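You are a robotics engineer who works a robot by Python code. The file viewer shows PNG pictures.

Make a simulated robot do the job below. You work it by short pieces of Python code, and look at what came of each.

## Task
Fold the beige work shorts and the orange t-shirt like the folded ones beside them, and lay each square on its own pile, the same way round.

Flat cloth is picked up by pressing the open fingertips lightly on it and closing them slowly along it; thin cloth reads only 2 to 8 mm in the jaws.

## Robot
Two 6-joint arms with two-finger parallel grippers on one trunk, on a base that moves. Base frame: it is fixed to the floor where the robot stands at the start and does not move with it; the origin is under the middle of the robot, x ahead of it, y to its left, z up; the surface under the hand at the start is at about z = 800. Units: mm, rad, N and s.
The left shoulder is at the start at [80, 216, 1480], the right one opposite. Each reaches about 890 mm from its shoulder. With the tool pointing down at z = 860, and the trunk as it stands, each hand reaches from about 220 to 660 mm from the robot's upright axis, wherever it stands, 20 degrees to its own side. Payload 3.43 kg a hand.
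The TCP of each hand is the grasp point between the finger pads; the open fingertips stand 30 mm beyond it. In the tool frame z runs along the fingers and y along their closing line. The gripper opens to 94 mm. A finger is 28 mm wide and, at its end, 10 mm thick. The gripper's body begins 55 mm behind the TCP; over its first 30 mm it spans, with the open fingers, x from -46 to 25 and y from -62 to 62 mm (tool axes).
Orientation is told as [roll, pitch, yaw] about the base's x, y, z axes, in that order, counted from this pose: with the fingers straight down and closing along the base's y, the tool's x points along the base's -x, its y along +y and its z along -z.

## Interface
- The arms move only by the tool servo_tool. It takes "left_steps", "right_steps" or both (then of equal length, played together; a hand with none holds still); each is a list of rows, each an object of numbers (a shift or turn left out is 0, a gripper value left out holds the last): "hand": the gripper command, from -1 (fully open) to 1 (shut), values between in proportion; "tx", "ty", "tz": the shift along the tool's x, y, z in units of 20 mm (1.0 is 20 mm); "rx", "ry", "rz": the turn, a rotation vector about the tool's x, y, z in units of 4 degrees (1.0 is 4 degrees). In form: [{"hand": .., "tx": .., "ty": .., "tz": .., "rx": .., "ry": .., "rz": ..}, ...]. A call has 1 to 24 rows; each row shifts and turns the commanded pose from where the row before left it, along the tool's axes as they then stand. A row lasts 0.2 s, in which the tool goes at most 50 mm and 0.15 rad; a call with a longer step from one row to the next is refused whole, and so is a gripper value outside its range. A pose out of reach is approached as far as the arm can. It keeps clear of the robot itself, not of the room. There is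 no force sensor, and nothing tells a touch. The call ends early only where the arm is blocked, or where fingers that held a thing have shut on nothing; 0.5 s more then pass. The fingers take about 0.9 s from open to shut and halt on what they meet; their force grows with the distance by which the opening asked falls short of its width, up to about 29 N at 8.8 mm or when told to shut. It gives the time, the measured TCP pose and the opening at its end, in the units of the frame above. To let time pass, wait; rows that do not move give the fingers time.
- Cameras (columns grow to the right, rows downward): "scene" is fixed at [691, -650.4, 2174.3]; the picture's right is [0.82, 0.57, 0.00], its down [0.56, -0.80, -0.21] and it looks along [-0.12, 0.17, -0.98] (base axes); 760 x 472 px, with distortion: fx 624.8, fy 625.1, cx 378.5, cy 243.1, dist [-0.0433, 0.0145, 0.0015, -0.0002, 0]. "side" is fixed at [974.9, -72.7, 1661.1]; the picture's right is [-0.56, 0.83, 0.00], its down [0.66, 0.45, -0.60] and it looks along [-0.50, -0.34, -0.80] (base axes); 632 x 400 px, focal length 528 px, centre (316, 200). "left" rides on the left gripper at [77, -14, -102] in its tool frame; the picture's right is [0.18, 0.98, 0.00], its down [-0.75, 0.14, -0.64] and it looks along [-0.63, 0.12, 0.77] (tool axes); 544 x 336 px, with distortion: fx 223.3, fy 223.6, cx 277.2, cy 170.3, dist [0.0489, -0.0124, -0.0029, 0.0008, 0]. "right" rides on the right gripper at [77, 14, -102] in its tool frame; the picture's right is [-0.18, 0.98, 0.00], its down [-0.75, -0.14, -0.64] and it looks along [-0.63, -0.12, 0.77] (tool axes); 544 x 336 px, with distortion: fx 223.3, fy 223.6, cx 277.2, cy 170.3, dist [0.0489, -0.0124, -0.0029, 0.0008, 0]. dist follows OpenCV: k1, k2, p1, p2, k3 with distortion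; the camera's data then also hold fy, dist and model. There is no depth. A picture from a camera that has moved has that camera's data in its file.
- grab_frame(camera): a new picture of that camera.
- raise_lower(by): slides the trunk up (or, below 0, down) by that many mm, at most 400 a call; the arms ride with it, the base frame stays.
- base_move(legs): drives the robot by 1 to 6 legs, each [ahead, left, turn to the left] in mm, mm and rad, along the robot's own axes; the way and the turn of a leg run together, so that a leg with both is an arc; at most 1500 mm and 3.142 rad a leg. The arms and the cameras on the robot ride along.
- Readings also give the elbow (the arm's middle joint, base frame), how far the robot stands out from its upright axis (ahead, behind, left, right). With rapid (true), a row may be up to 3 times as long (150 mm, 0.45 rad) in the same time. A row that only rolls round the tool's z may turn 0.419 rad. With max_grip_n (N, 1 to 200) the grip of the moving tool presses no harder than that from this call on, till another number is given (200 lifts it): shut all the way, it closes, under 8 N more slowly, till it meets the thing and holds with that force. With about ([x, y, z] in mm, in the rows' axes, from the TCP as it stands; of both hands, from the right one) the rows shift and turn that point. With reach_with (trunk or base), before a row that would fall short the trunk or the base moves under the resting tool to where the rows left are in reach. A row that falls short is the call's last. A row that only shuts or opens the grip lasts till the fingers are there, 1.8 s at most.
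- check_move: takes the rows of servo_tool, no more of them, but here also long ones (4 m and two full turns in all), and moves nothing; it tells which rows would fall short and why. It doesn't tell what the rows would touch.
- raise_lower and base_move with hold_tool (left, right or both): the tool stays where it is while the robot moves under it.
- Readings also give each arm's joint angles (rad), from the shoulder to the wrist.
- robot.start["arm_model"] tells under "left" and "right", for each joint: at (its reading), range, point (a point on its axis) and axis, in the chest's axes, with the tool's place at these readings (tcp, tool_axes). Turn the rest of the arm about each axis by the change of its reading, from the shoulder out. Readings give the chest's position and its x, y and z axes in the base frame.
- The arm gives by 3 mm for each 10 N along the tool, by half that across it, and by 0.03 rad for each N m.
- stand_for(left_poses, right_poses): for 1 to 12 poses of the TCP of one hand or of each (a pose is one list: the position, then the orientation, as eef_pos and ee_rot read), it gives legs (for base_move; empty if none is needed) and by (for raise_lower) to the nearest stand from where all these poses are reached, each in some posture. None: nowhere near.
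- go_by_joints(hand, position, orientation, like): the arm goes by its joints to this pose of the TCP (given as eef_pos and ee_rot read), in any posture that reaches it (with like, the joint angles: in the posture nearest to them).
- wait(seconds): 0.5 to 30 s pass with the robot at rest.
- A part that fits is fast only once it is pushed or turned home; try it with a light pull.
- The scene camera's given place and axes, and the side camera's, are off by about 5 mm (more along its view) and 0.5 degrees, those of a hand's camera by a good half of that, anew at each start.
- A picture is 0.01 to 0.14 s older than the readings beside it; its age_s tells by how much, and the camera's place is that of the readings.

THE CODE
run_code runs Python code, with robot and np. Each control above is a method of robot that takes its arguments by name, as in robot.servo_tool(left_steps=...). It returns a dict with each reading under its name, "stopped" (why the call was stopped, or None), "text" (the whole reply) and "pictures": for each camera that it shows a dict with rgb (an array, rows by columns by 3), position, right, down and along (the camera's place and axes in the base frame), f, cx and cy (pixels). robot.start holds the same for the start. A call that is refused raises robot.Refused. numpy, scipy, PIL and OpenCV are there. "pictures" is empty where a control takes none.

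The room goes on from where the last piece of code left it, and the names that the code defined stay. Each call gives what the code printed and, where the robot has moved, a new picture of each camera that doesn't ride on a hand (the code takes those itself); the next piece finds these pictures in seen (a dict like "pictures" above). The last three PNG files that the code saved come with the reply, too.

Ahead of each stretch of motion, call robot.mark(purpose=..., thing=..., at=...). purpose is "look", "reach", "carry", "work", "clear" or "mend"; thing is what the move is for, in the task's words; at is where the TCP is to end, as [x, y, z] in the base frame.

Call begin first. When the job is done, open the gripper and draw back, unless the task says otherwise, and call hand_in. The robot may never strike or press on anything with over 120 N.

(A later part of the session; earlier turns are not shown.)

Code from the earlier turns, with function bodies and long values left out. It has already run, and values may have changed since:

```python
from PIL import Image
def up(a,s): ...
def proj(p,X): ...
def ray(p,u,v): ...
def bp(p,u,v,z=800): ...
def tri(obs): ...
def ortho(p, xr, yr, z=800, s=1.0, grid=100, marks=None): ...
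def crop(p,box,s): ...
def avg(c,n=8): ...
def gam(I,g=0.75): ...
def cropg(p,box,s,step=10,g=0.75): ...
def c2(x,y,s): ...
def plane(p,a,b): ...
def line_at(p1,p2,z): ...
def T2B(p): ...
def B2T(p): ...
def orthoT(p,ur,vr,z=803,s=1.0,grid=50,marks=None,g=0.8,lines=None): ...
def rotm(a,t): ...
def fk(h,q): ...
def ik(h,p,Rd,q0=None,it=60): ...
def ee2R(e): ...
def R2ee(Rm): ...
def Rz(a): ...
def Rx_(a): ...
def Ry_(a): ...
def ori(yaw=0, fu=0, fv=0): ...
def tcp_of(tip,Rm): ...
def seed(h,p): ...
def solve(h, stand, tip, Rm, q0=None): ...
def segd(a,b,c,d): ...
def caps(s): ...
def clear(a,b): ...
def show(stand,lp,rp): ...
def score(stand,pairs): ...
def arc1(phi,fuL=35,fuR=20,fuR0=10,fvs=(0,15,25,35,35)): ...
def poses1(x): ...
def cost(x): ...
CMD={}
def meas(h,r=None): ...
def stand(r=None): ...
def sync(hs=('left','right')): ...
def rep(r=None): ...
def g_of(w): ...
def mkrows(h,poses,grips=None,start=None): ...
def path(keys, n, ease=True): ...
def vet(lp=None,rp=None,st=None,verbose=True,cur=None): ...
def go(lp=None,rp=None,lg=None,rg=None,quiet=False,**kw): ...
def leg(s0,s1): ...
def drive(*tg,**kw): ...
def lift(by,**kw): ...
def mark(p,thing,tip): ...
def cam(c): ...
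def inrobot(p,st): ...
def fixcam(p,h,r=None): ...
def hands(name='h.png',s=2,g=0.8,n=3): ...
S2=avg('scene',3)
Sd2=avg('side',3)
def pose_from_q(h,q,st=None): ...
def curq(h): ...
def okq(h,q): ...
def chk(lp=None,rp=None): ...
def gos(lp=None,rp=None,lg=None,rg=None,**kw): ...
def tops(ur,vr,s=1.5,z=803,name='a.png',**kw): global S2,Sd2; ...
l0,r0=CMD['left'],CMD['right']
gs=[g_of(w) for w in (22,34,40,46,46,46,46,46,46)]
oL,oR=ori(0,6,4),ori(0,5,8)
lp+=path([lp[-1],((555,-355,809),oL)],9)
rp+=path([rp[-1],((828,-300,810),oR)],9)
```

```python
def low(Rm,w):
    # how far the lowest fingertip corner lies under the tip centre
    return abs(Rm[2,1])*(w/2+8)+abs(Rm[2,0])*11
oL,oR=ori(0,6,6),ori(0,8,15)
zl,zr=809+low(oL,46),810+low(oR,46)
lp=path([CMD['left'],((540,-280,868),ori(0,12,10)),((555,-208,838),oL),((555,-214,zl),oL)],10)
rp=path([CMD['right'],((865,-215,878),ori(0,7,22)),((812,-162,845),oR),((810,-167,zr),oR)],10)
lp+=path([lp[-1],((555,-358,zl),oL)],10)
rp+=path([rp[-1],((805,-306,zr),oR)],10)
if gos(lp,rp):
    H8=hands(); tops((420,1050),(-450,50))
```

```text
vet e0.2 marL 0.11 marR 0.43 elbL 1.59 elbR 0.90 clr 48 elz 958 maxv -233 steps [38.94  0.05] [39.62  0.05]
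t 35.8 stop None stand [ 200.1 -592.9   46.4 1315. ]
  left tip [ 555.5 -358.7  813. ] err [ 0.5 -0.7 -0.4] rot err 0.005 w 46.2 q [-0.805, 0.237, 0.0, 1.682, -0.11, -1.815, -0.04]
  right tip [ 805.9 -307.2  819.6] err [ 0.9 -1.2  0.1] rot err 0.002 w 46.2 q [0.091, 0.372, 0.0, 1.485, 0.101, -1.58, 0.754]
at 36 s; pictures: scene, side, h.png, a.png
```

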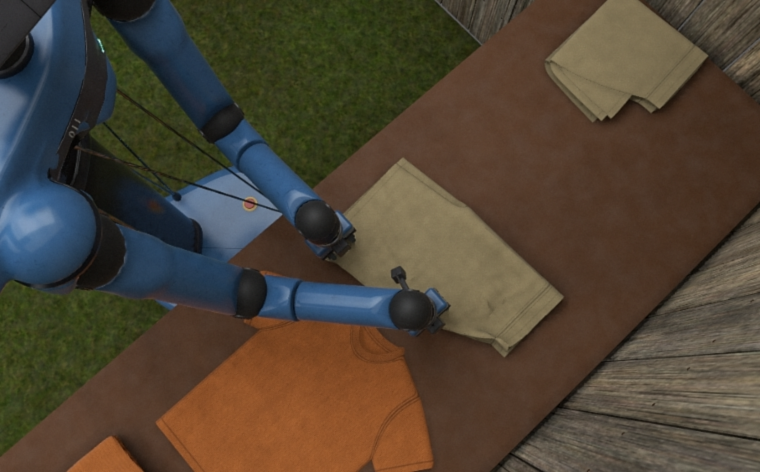

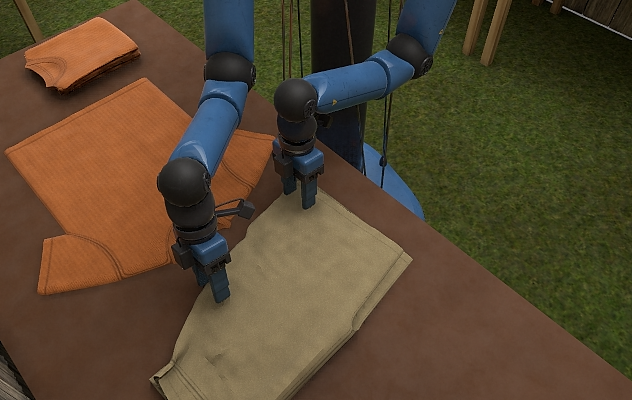

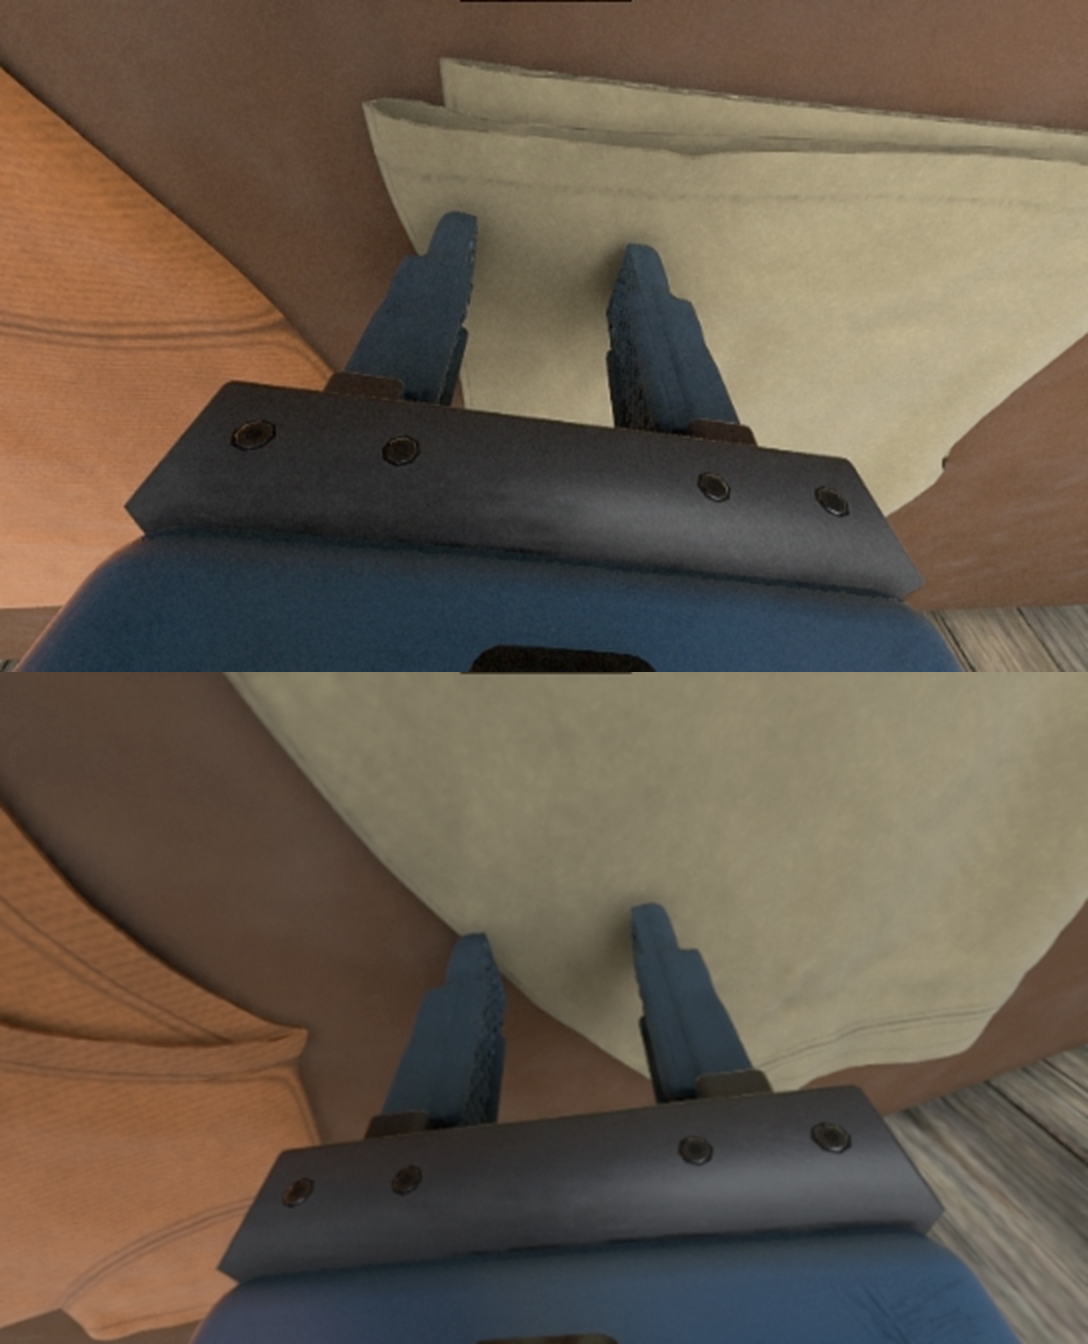

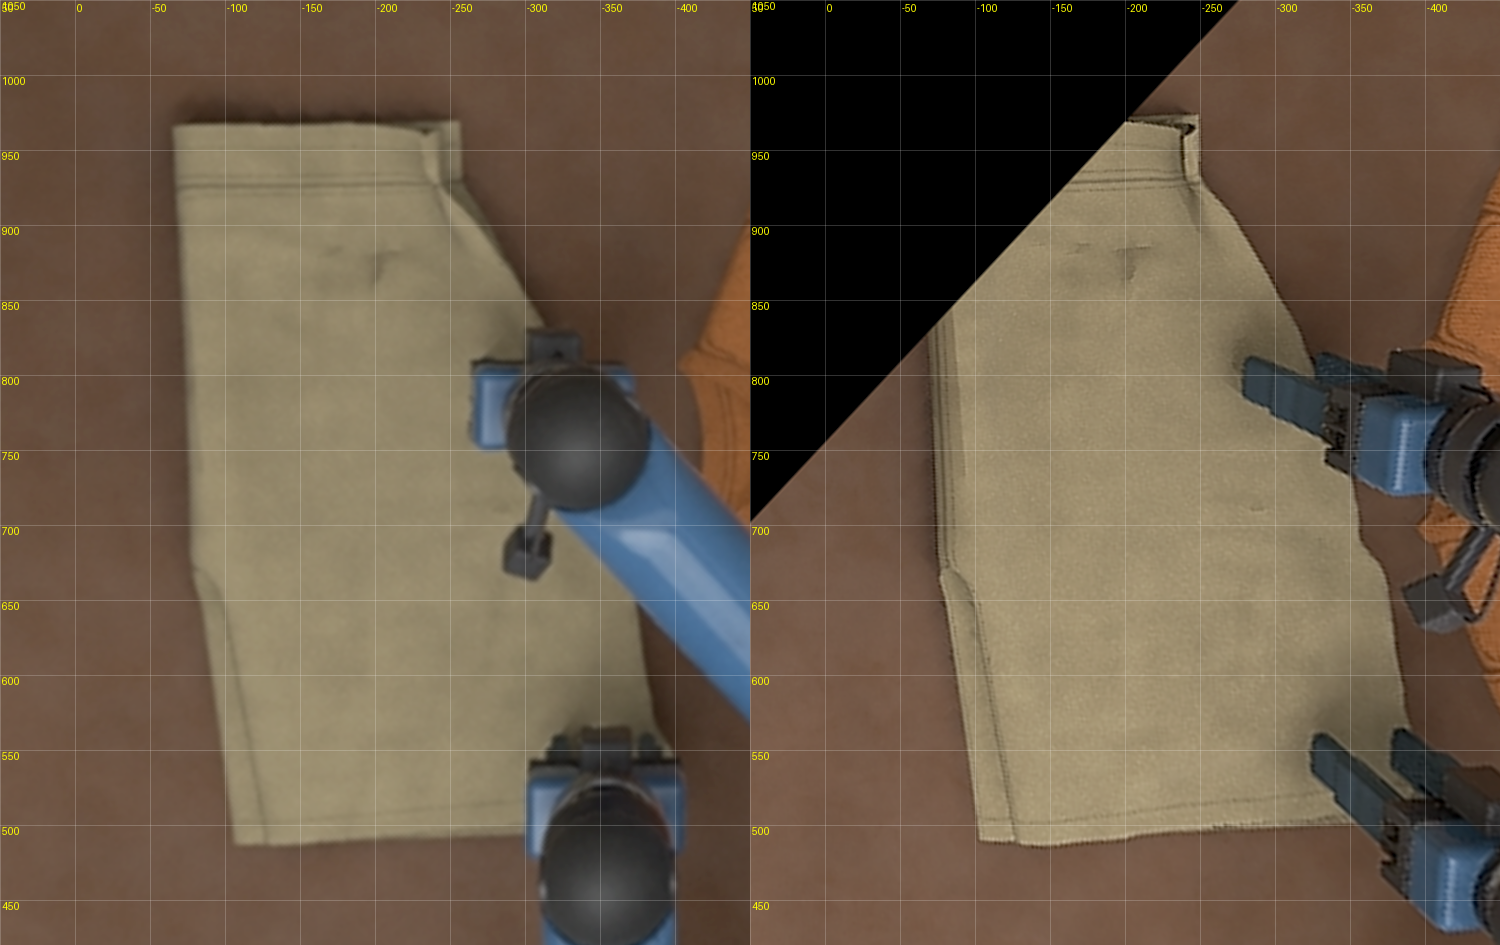

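```python
Sd2=avg('side',6)
a=gam(crop(Sd2,(135,335,225,400),9),0.65); a.save('a.png')
def ori2(yaw=0,fu=0,fv=0,rot=0): return Rz(rot)@ori(yaw,fu,fv)
def best(stands,pairs,n=6):
    res=[(round(float(score(st,pairs)),2),st) for st in stands]; res.sort(key=lambda r:-r[0]); print(*res[:n],sep='\n'); return res[0][1]
g=[(((694,-103,806),ori2(90,0,0,2.5)),((703,-320,806),ori2(90,0,0,2.5)))]
st=best([(u,v,hd,z) for u in (100,140,180) for v in (-260,-210) for hd in (0,15) for z in (1315,1400)],g)
print(show(st,*g[0]))
d=[(((830,570,1085),ori2(90,25,0,3.5)),((843,353,1085),ori2(90,25,0,3.5))),
   (((690,562,980),ori2(90,35,0,3.5)),((703,345,980),ori2(90,35,0,3.5))),
   (((560,554,855),ori2(90,50,0,3.5)),((573,337,855),ori2(90,50,0,3.5))),
   (((510,551,890),ori2(90,50,0,3.5)),((523,334,890),ori2(90,50,0,3.5)))]
st=best([(u,v,hd,z) for u in (40,80,120) for v in (200,250) for hd in (5,15,25) for z in (1400,1450,1500)],d)
for p in d: print(show(st,*p))
```

```text
(0.22, (100, -260, 0, 1315))
(0.22, (100, -260, 0, 1400))
(0.22, (100, -210, 0, 1315))
(0.22, (100, -210, 0, 1400))
(0.22, (140, -260, 0, 1400))
(0.22, (140, -260, 15, 1400))
L e0 q[-0.11  0.48  1.31 -0.   -1.78  1.73] m0.22 elz1010 | R e0 q[-0.29  0.57  1.15  0.   -1.72 -1.33] m0.29 elz1030 | clr 64
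(0.14, (80, 250, 15, 1400))
(0.14, (80, 250, 15, 1450))
(0.13, (80, 250, 15, 1500))
(0.1, (120, 250, 25, 1400))
(0.1, (120, 250, 25, 1450))
(0.1, (120, 250, 25, 1500))
L e0 q[-0.13  0.99  0.91  0.03 -1.46  1.5 ] m0.55 elz1231 | R e0 q[-0.23  0.87  1.15 -0.18 -1.62 -1.18] m0.39 elz1194 | clr 64
L e0 q[-0.1   0.34  1.66  0.06 -1.4   1.48] m0.61 elz1071 | R e0 q[-0.4   0.31  1.71 -0.33 -1.5  -1.04] m0.51 elz1067 | clr 64
L e0 q[-0.04 -0.19  1.78  0.19 -0.73  1.32] m0.79 elz1037 | R e0 q[-0.71 -0.1   1.69 -0.75 -1.1  -0.48] m0.27 elz1036 | clr 64
L e0 q[-0.   -0.33  2.    0.21 -0.82  1.3 ] m0.56 elz1045 | R e0 q[-0.84 -0.18  1.88 -0.77 -1.27 -0.45] m0.14 elz1037 | clr 64
at 36 s; pictures: a.png
```

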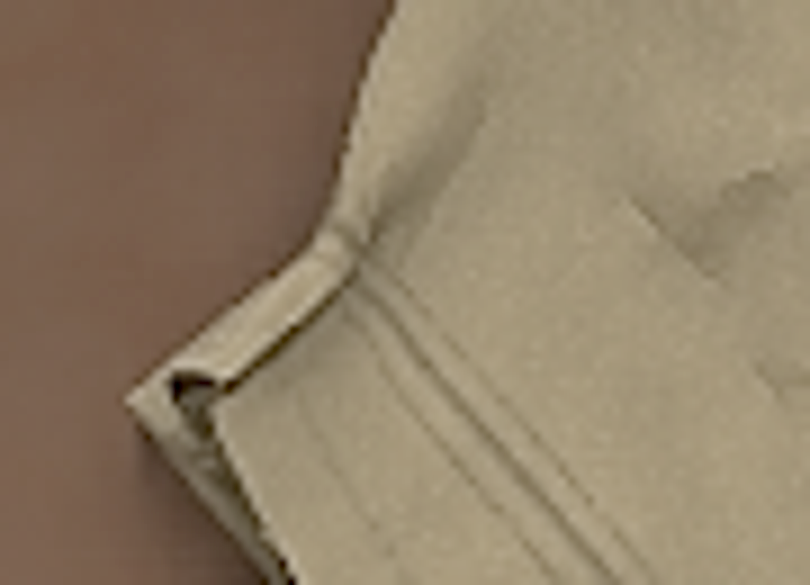

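```python
mark('work','beige work shorts',(947,-262,833))
oR=ori(0,8,38); zr=811+low(oR,46)
rp=path([CMD['right'],((870,-262,875),ori(0,8,25)),((940,-200,868),oR),((947,-192,zr),oR)],9)
rp+=path([rp[-1],((947,-262,zr-2),oR)],6)
rp+=path([rp[-1],((925,-290,890),ori(0,8,30))],4)
lp=path([CMD['left'],((550,-352,860),ori(5,9,6)),((545,-320,900),ori(20,12,6))],9); lp+=[lp[-1]]*10
if gos(lp,rp):
    H8=hands(); tops((420,1050),(-450,50))
```

```text
vet e0.2 marL 0.03 marR 0.34 elbL 1.71 elbR 0.37 clr 54 elz 971 maxv -344 steps [13.31  0.07] [45.54  0.1 ]
t 40.2 stop None stand [ 199.9 -592.7   46.4 1315. ]
  left tip [ 545.5 -320.5  899.8] err [ 0.5 -0.5 -0.2] rot err 0.002 w 46.2 q [-0.707, 0.237, 0.0, 1.962, -0.089, -1.979, 0.19]
  right tip [ 925.5 -290.6  890.6] err [ 0.5 -0.6  0.6] rot err 0.002 w 46.2 q [0.288, 0.616, 0.0, 1.232, 0.37, -1.452, 0.592]
at 40 s; pictures: scene, side, h.png, a.png
```

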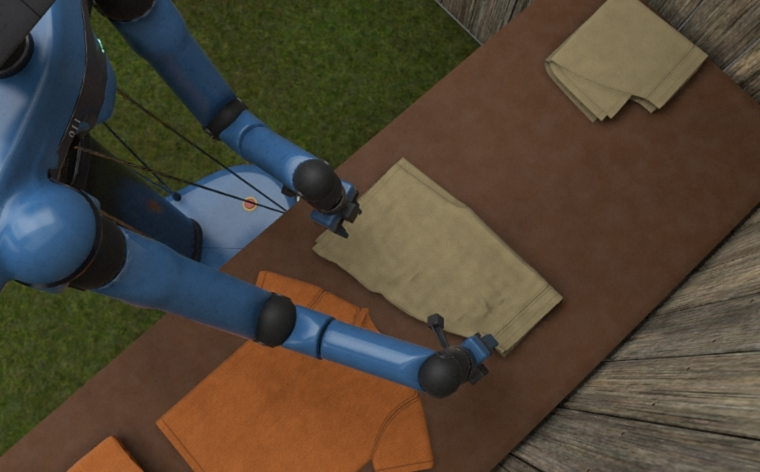

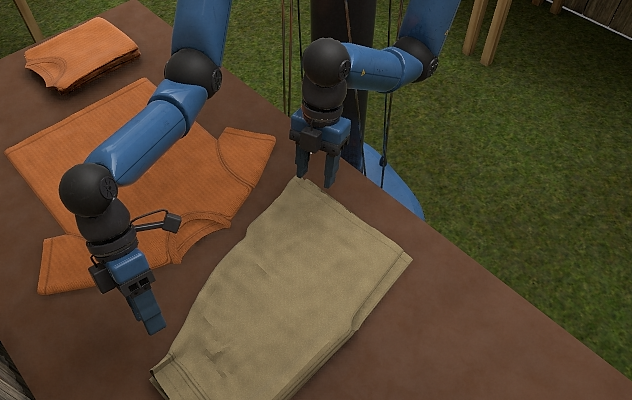

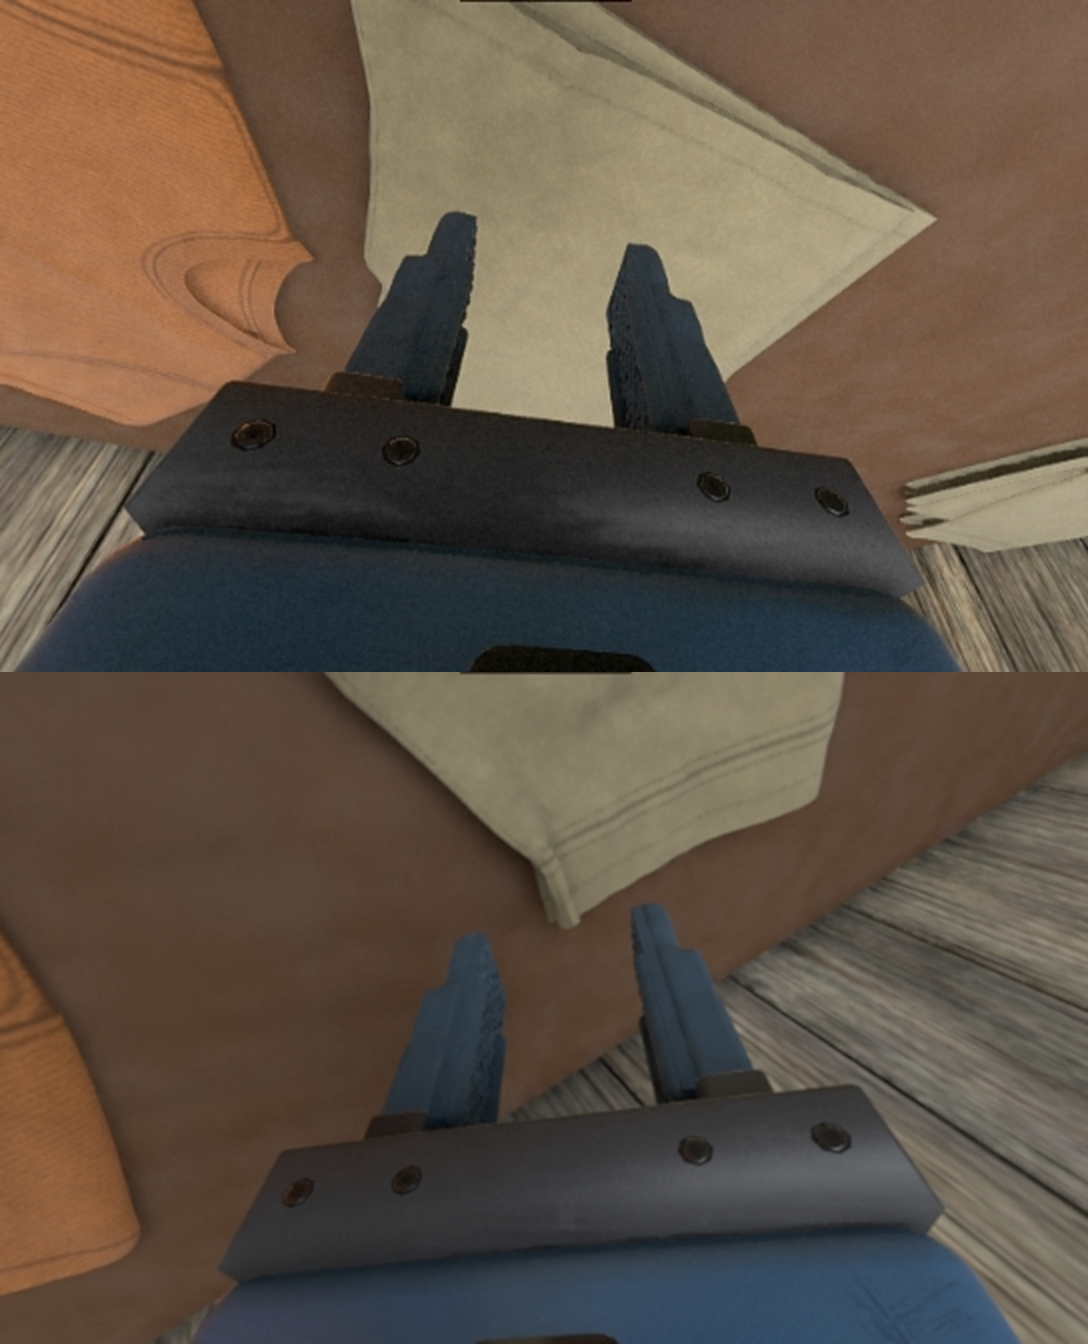

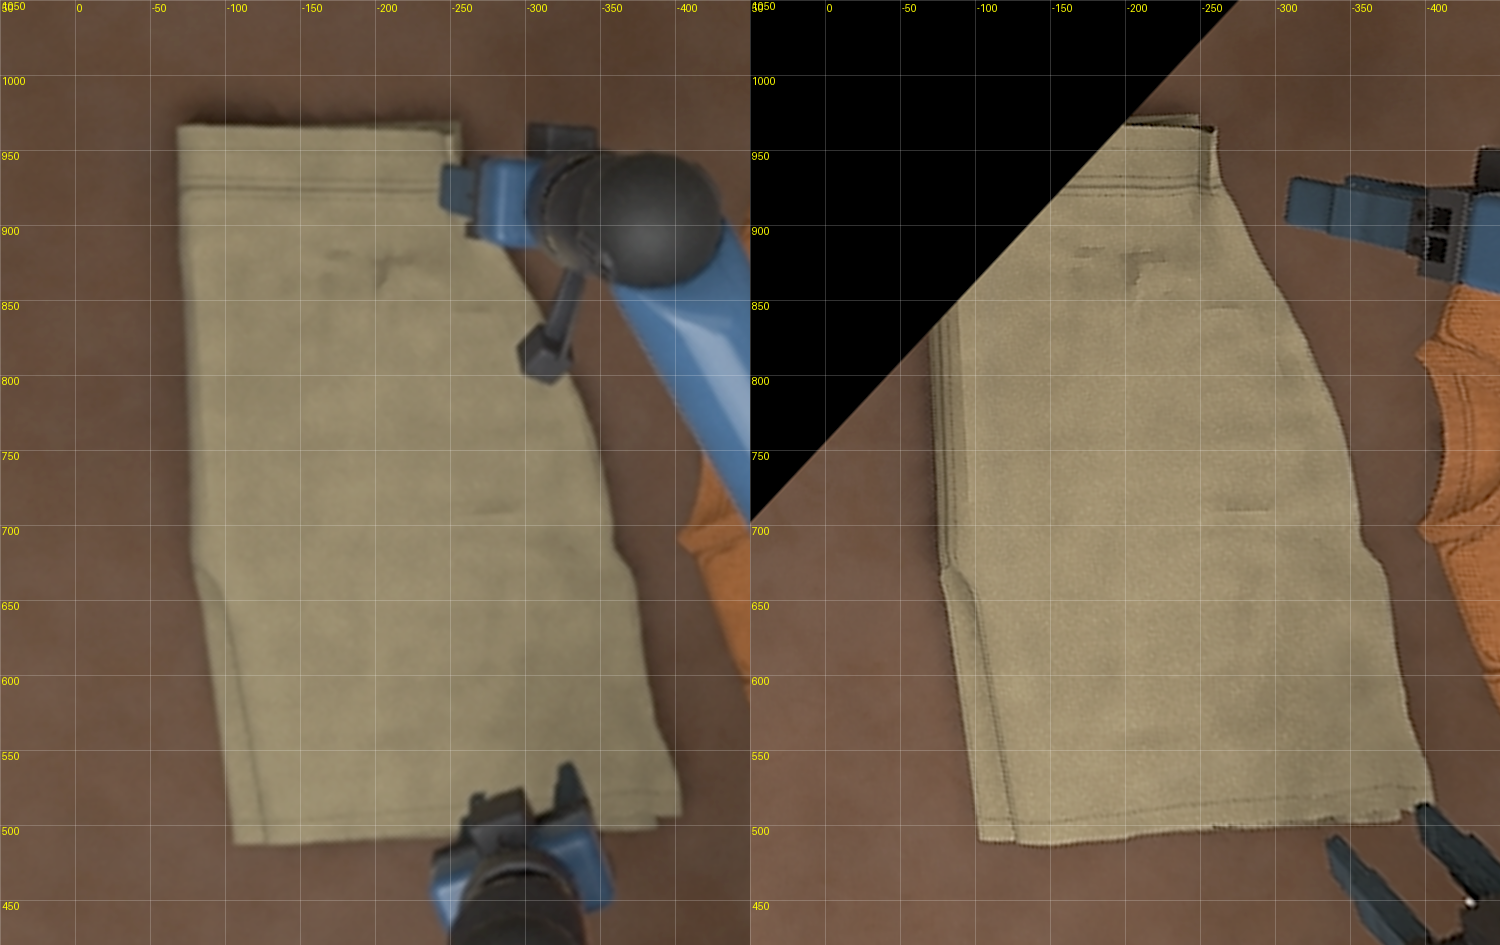

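```python
gl,gr=np.array([693,-106,850.]),np.array([702,-318,850.]); OG=ori2(90,0,0,2.5)
mark('reach','beige work shorts',(693,-106,806))
print(show((100,-270,12,1315),(gl,OG),(gr,OG)))
r=drive((100,-270,12))
lp=path([CMD['left'],((640,-140,895),ori2(40,6,2,2.5)),(gl,OG)],16)
rp=path([CMD['right'],((775,-365,890),ori2(28,3,12,2.5)),(gr,OG)],16)
print(np.round(CMD['left'][0]),np.round(CMD['right'][0]),np.round(R2ee(CMD['left'][1]),2),np.round(R2ee(CMD['right'][1]),2))
vet(lp,rp); print(chk(lp,rp))
```

```text
L e0 q[-0.32  0.64  1.17 -0.   -1.81  1.73] m0.20 elz1046 | R e0 q[-0.09  0.45  1.49  0.   -1.94 -1.32] m0.07 elz1005 | clr 59
t 42.9 stop None stand [  98.1 -266.    11.9 1315.1]
  left tip [ 537.  -237.8  899.8] err [0. 0. 0.] rot err 0.000 w 46.2 q [-0.707, 0.237, 0.0, 1.962, -0.089, -1.979, 0.19]
  right tip [ 867.1 -428.5  890.4] err [0. 0. 0.] rot err 0.000 w 46.2 q [0.288, 0.616, 0.0, 1.232, 0.372, -1.452, 0.59]
[ 537. -238.  900.] [ 867. -429.  890.] [ 0.03 -0.23 -0.27] [ 0.53 -0.12 -0.67]
vet e0.2 marL 0.02 marR 0.06 elbL 1.16 elbR 1.24 clr 59 elz 974 maxv -68 steps [20.99  0.16] [15.83  0.19]
True
at 43 s; pictures: scene, side
```

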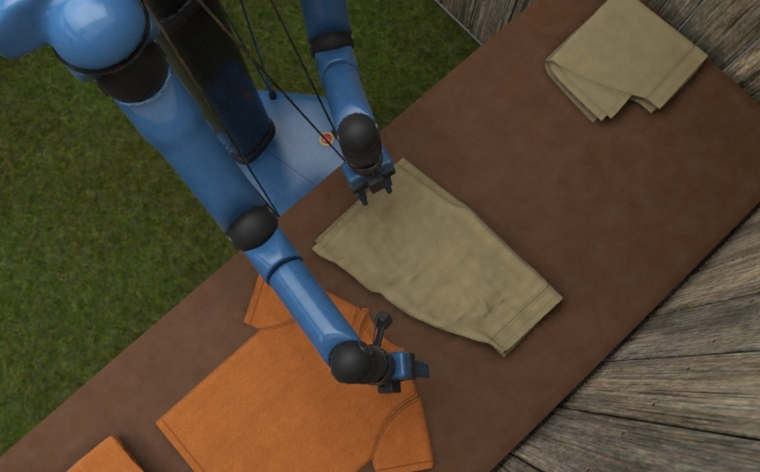

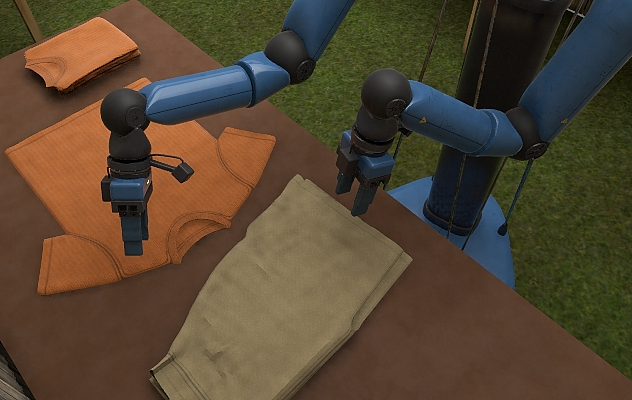

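```python
lp=path([CMD['left'],((640,-140,890),ori2(40,6,2,2.5)),(gl,OG)],21)
rp=path([CMD['right'],((775,-365,885),ori2(27,3,12,2.5)),(gr,OG)],21)
gs=[g_of(66)]*21
if gos(lp,rp,gs,gs):
    H9=hands()
    Image.fromarray(np.hstack([np.array(orthoT(H9[0],(580,820),(-200,-30),z=808,s=4,grid=20)),np.array(orthoT(H9[1],(580,820),(-400,-230),z=808,s=4,grid=20))])).save('a.png')
```

```text
vet e0.2 marL 0.03 marR 0.06 elbL 1.16 elbR 1.24 clr 59 elz 973 maxv -68 steps [16.    0.12] [12.07  0.14]
t 47.5 stop None stand [  98.2 -266.9   11.9 1315.1]
  left tip [ 693.1 -107.1  850.2] err [ 0.1 -1.1  0.2] rot err 0.004 w 66.3 q [-0.326, 0.644, 0.0, 1.161, 0.0, -1.805, 1.731]
  right tip [ 701.8 -318.4  850. ] err [-0.2 -0.4  0. ] rot err 0.005 w 66.0 q [-0.082, 0.45, 0.0, 1.489, -0.002, -1.936, -1.325]
at 48 s; pictures: scene, side, h.png, a.png
```

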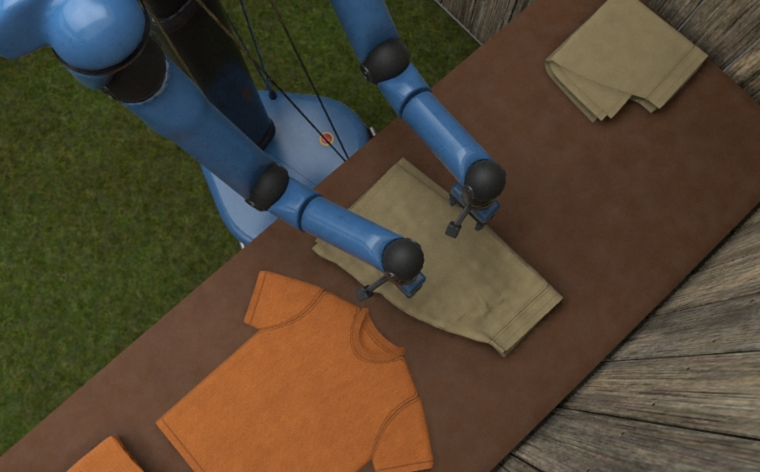

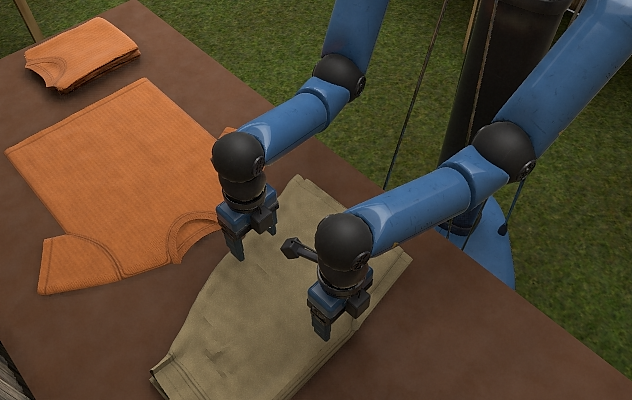

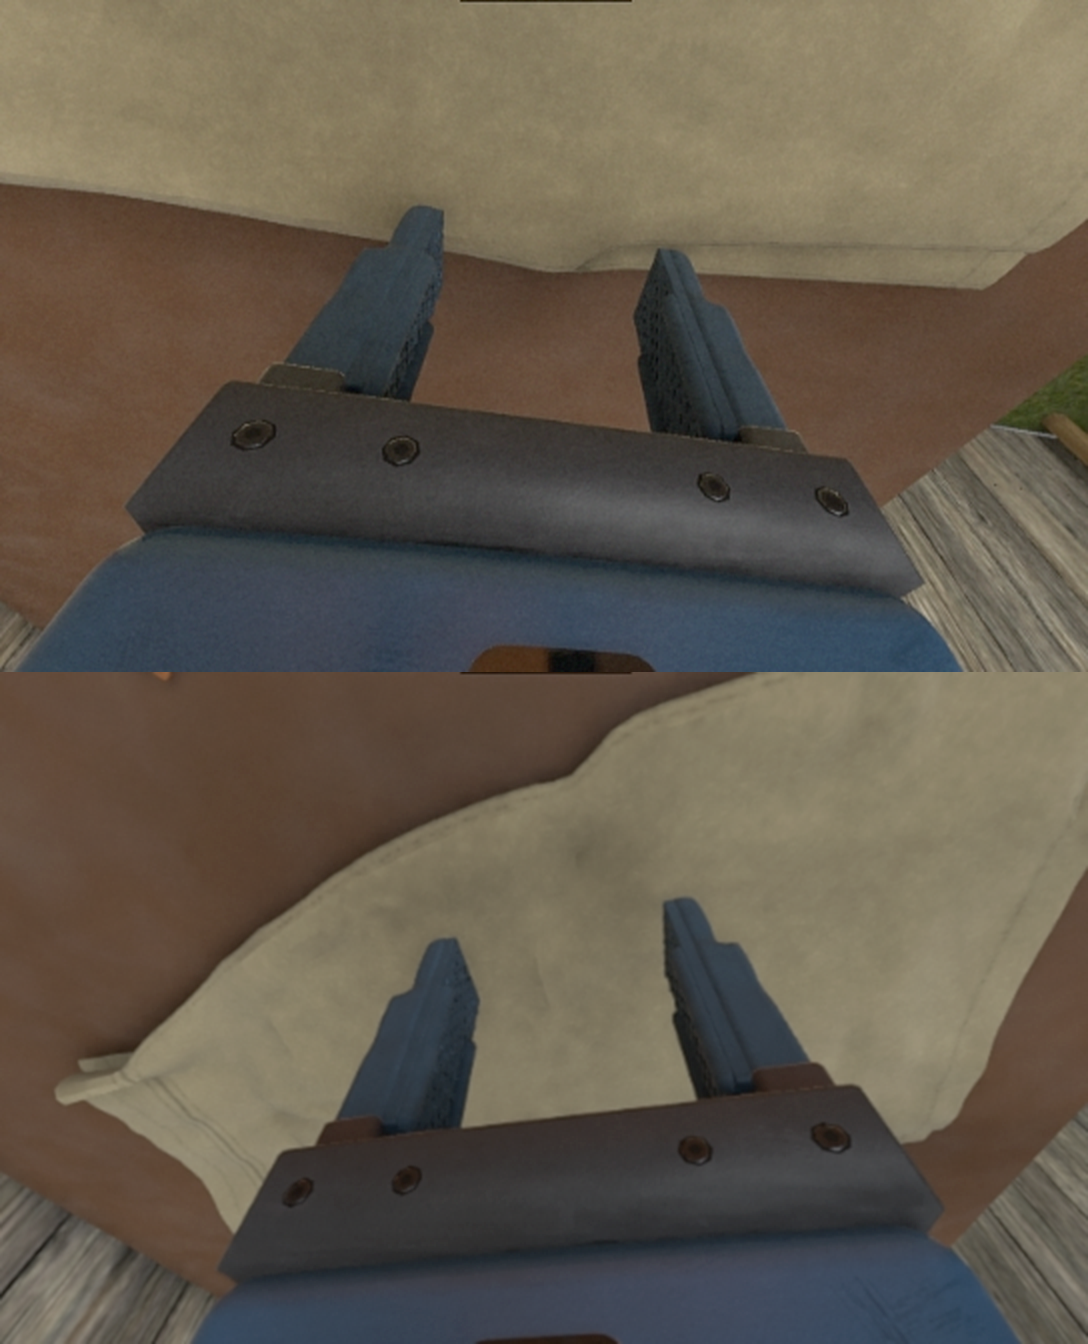

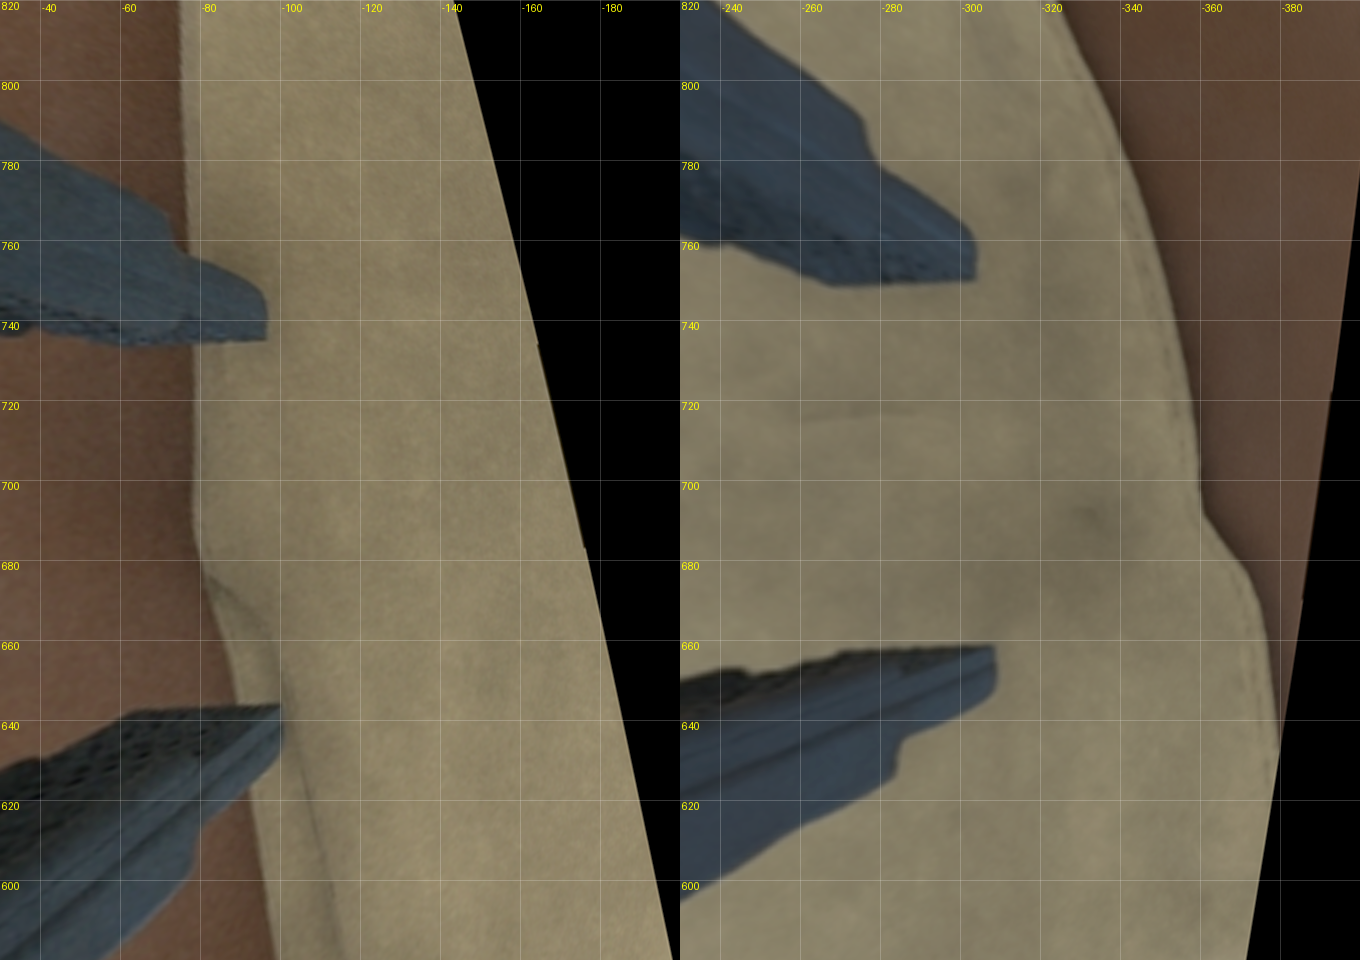

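```python
gl,gr=np.array([698,-116,803.5]),np.array([707,-318,803.5])
lp=path([CMD['left'],(gl+[0,0,18],OG),(gl+[0,0,3],OG)],5)+[(gl,OG)]
rp=path([CMD['right'],(gr+[0,0,18],OG),(gr+[0,0,3],OG)],5)+[(gr,OG)]
gos(lp,rp)
```

```text
vet e0.2 marL 0.24 marR 0.10 elbL 0.98 elbR 1.35 clr 49 elz 1004 maxv -70 steps [14.03  0.  ] [13.17  0.  ]
t 49.0 stop None stand [  97.3 -266.9   11.9 1315.2]
  left tip [ 698.9 -117.2  805.5] err [ 0.9 -1.2  2. ] rot err 0.006 w 66.3 q [-0.344, 0.665, 0.0, 0.983, -0.002, -1.646, 1.745]
  right tip [ 707.3 -318.6  805.6] err [ 0.3 -0.6  2.1] rot err 0.006 w 66.3 q [-0.079, 0.443, 0.0, 1.358, 0.0, -1.796, -1.326]
at 49 s; pictures: scene, side
```

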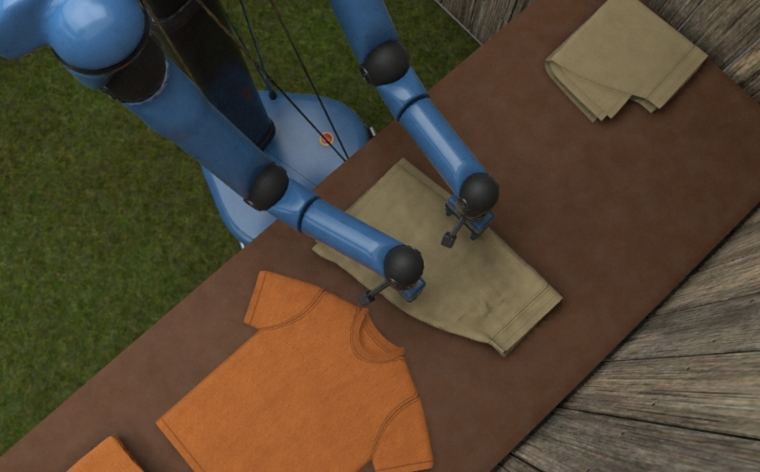

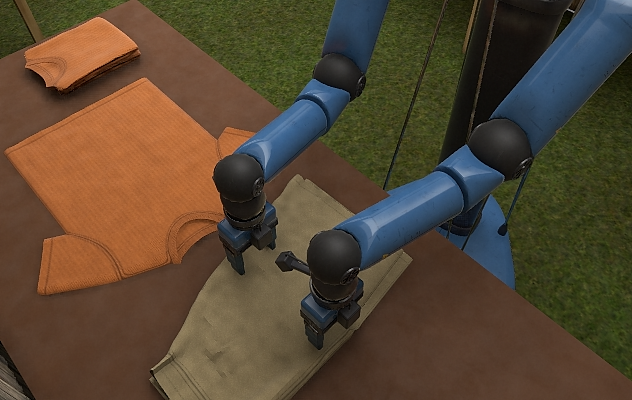

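```python
ws=[60,54,48,42,36,30,24,18,10,0,0]
gs=[g_of(w) for w in ws]
go([(gl,OG)]*len(ws),[(gr,OG)]*len(ws),gs,gs)
H10=hands(); tops((420,1050),(-450,50))
```

```text
t 54.0 stop None stand [  96.9 -267.2   11.9 1315.1]
  left tip [ 697.7 -117.6  806.7] err [-0.3 -1.6  3.2] rot err 0.004 w 6.6 q [-0.344, 0.661, 0.0, 0.993, -0.002, -1.651, 1.751]
  right tip [ 706.9 -318.6  805.3] err [-0.1 -0.6  1.8] rot err 0.005 w 3.6 q [-0.079, 0.445, 0.0, 1.356, 0.002, -1.798, -1.326]
at 54 s; pictures: scene, side, h.png, a.png
```

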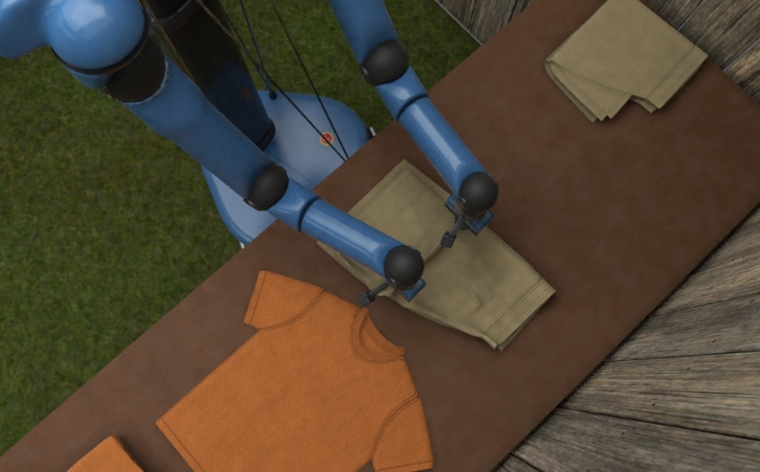

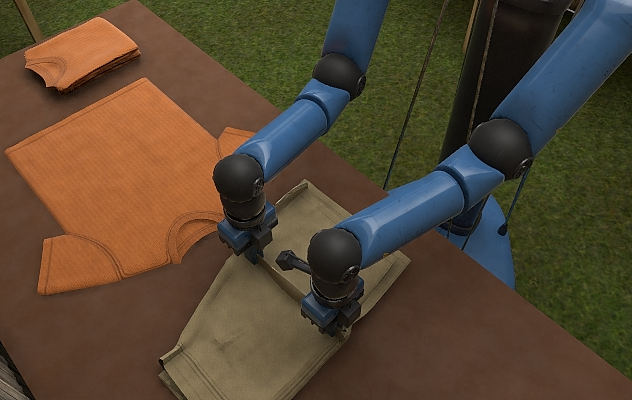

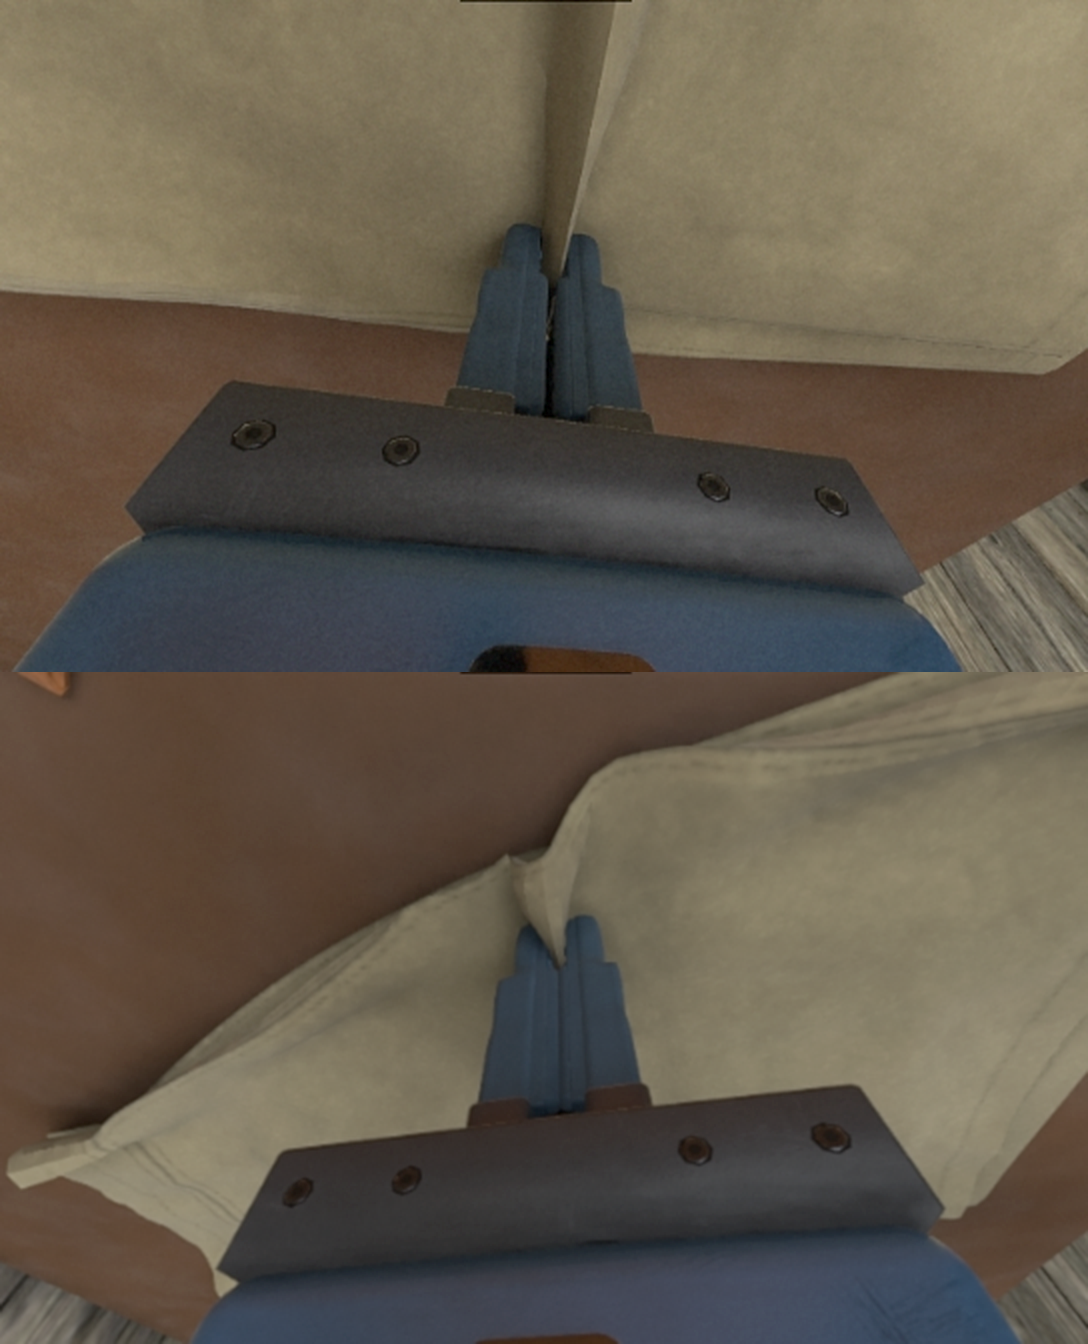

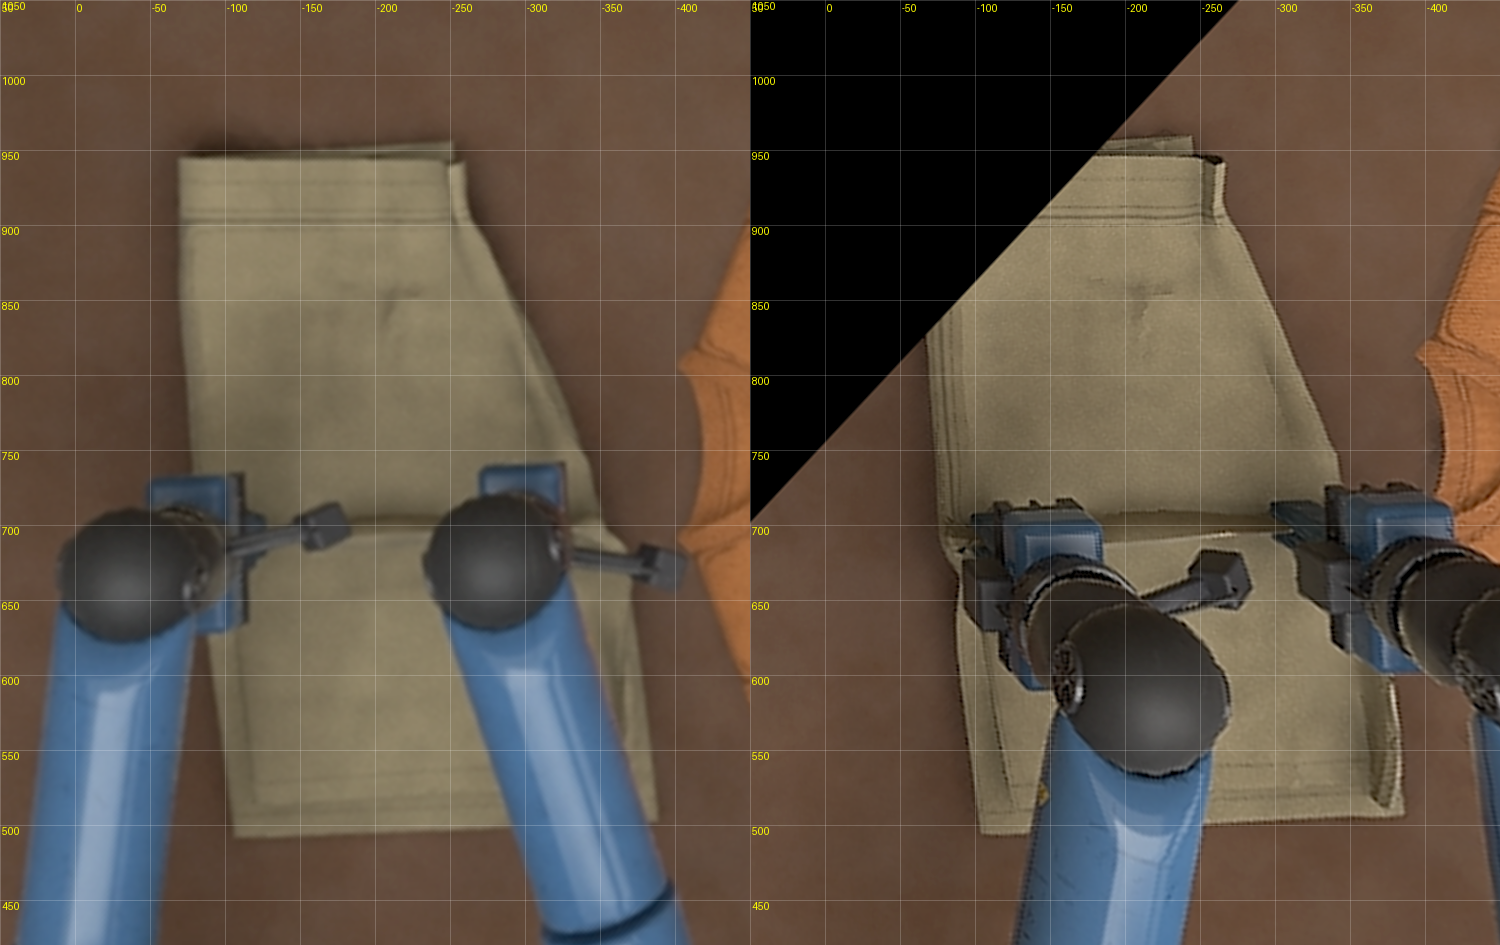

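```python
p=avg('right',6)
gam(crop(p,(170,0,420,160),5.5),0.7).save('a.png')
Sd2=avg('side',6)
gam(crop(Sd2,(200,160,420,380),5),0.7).save('b.png')
```

```text
at 54 s; pictures: a.png, b.png
```

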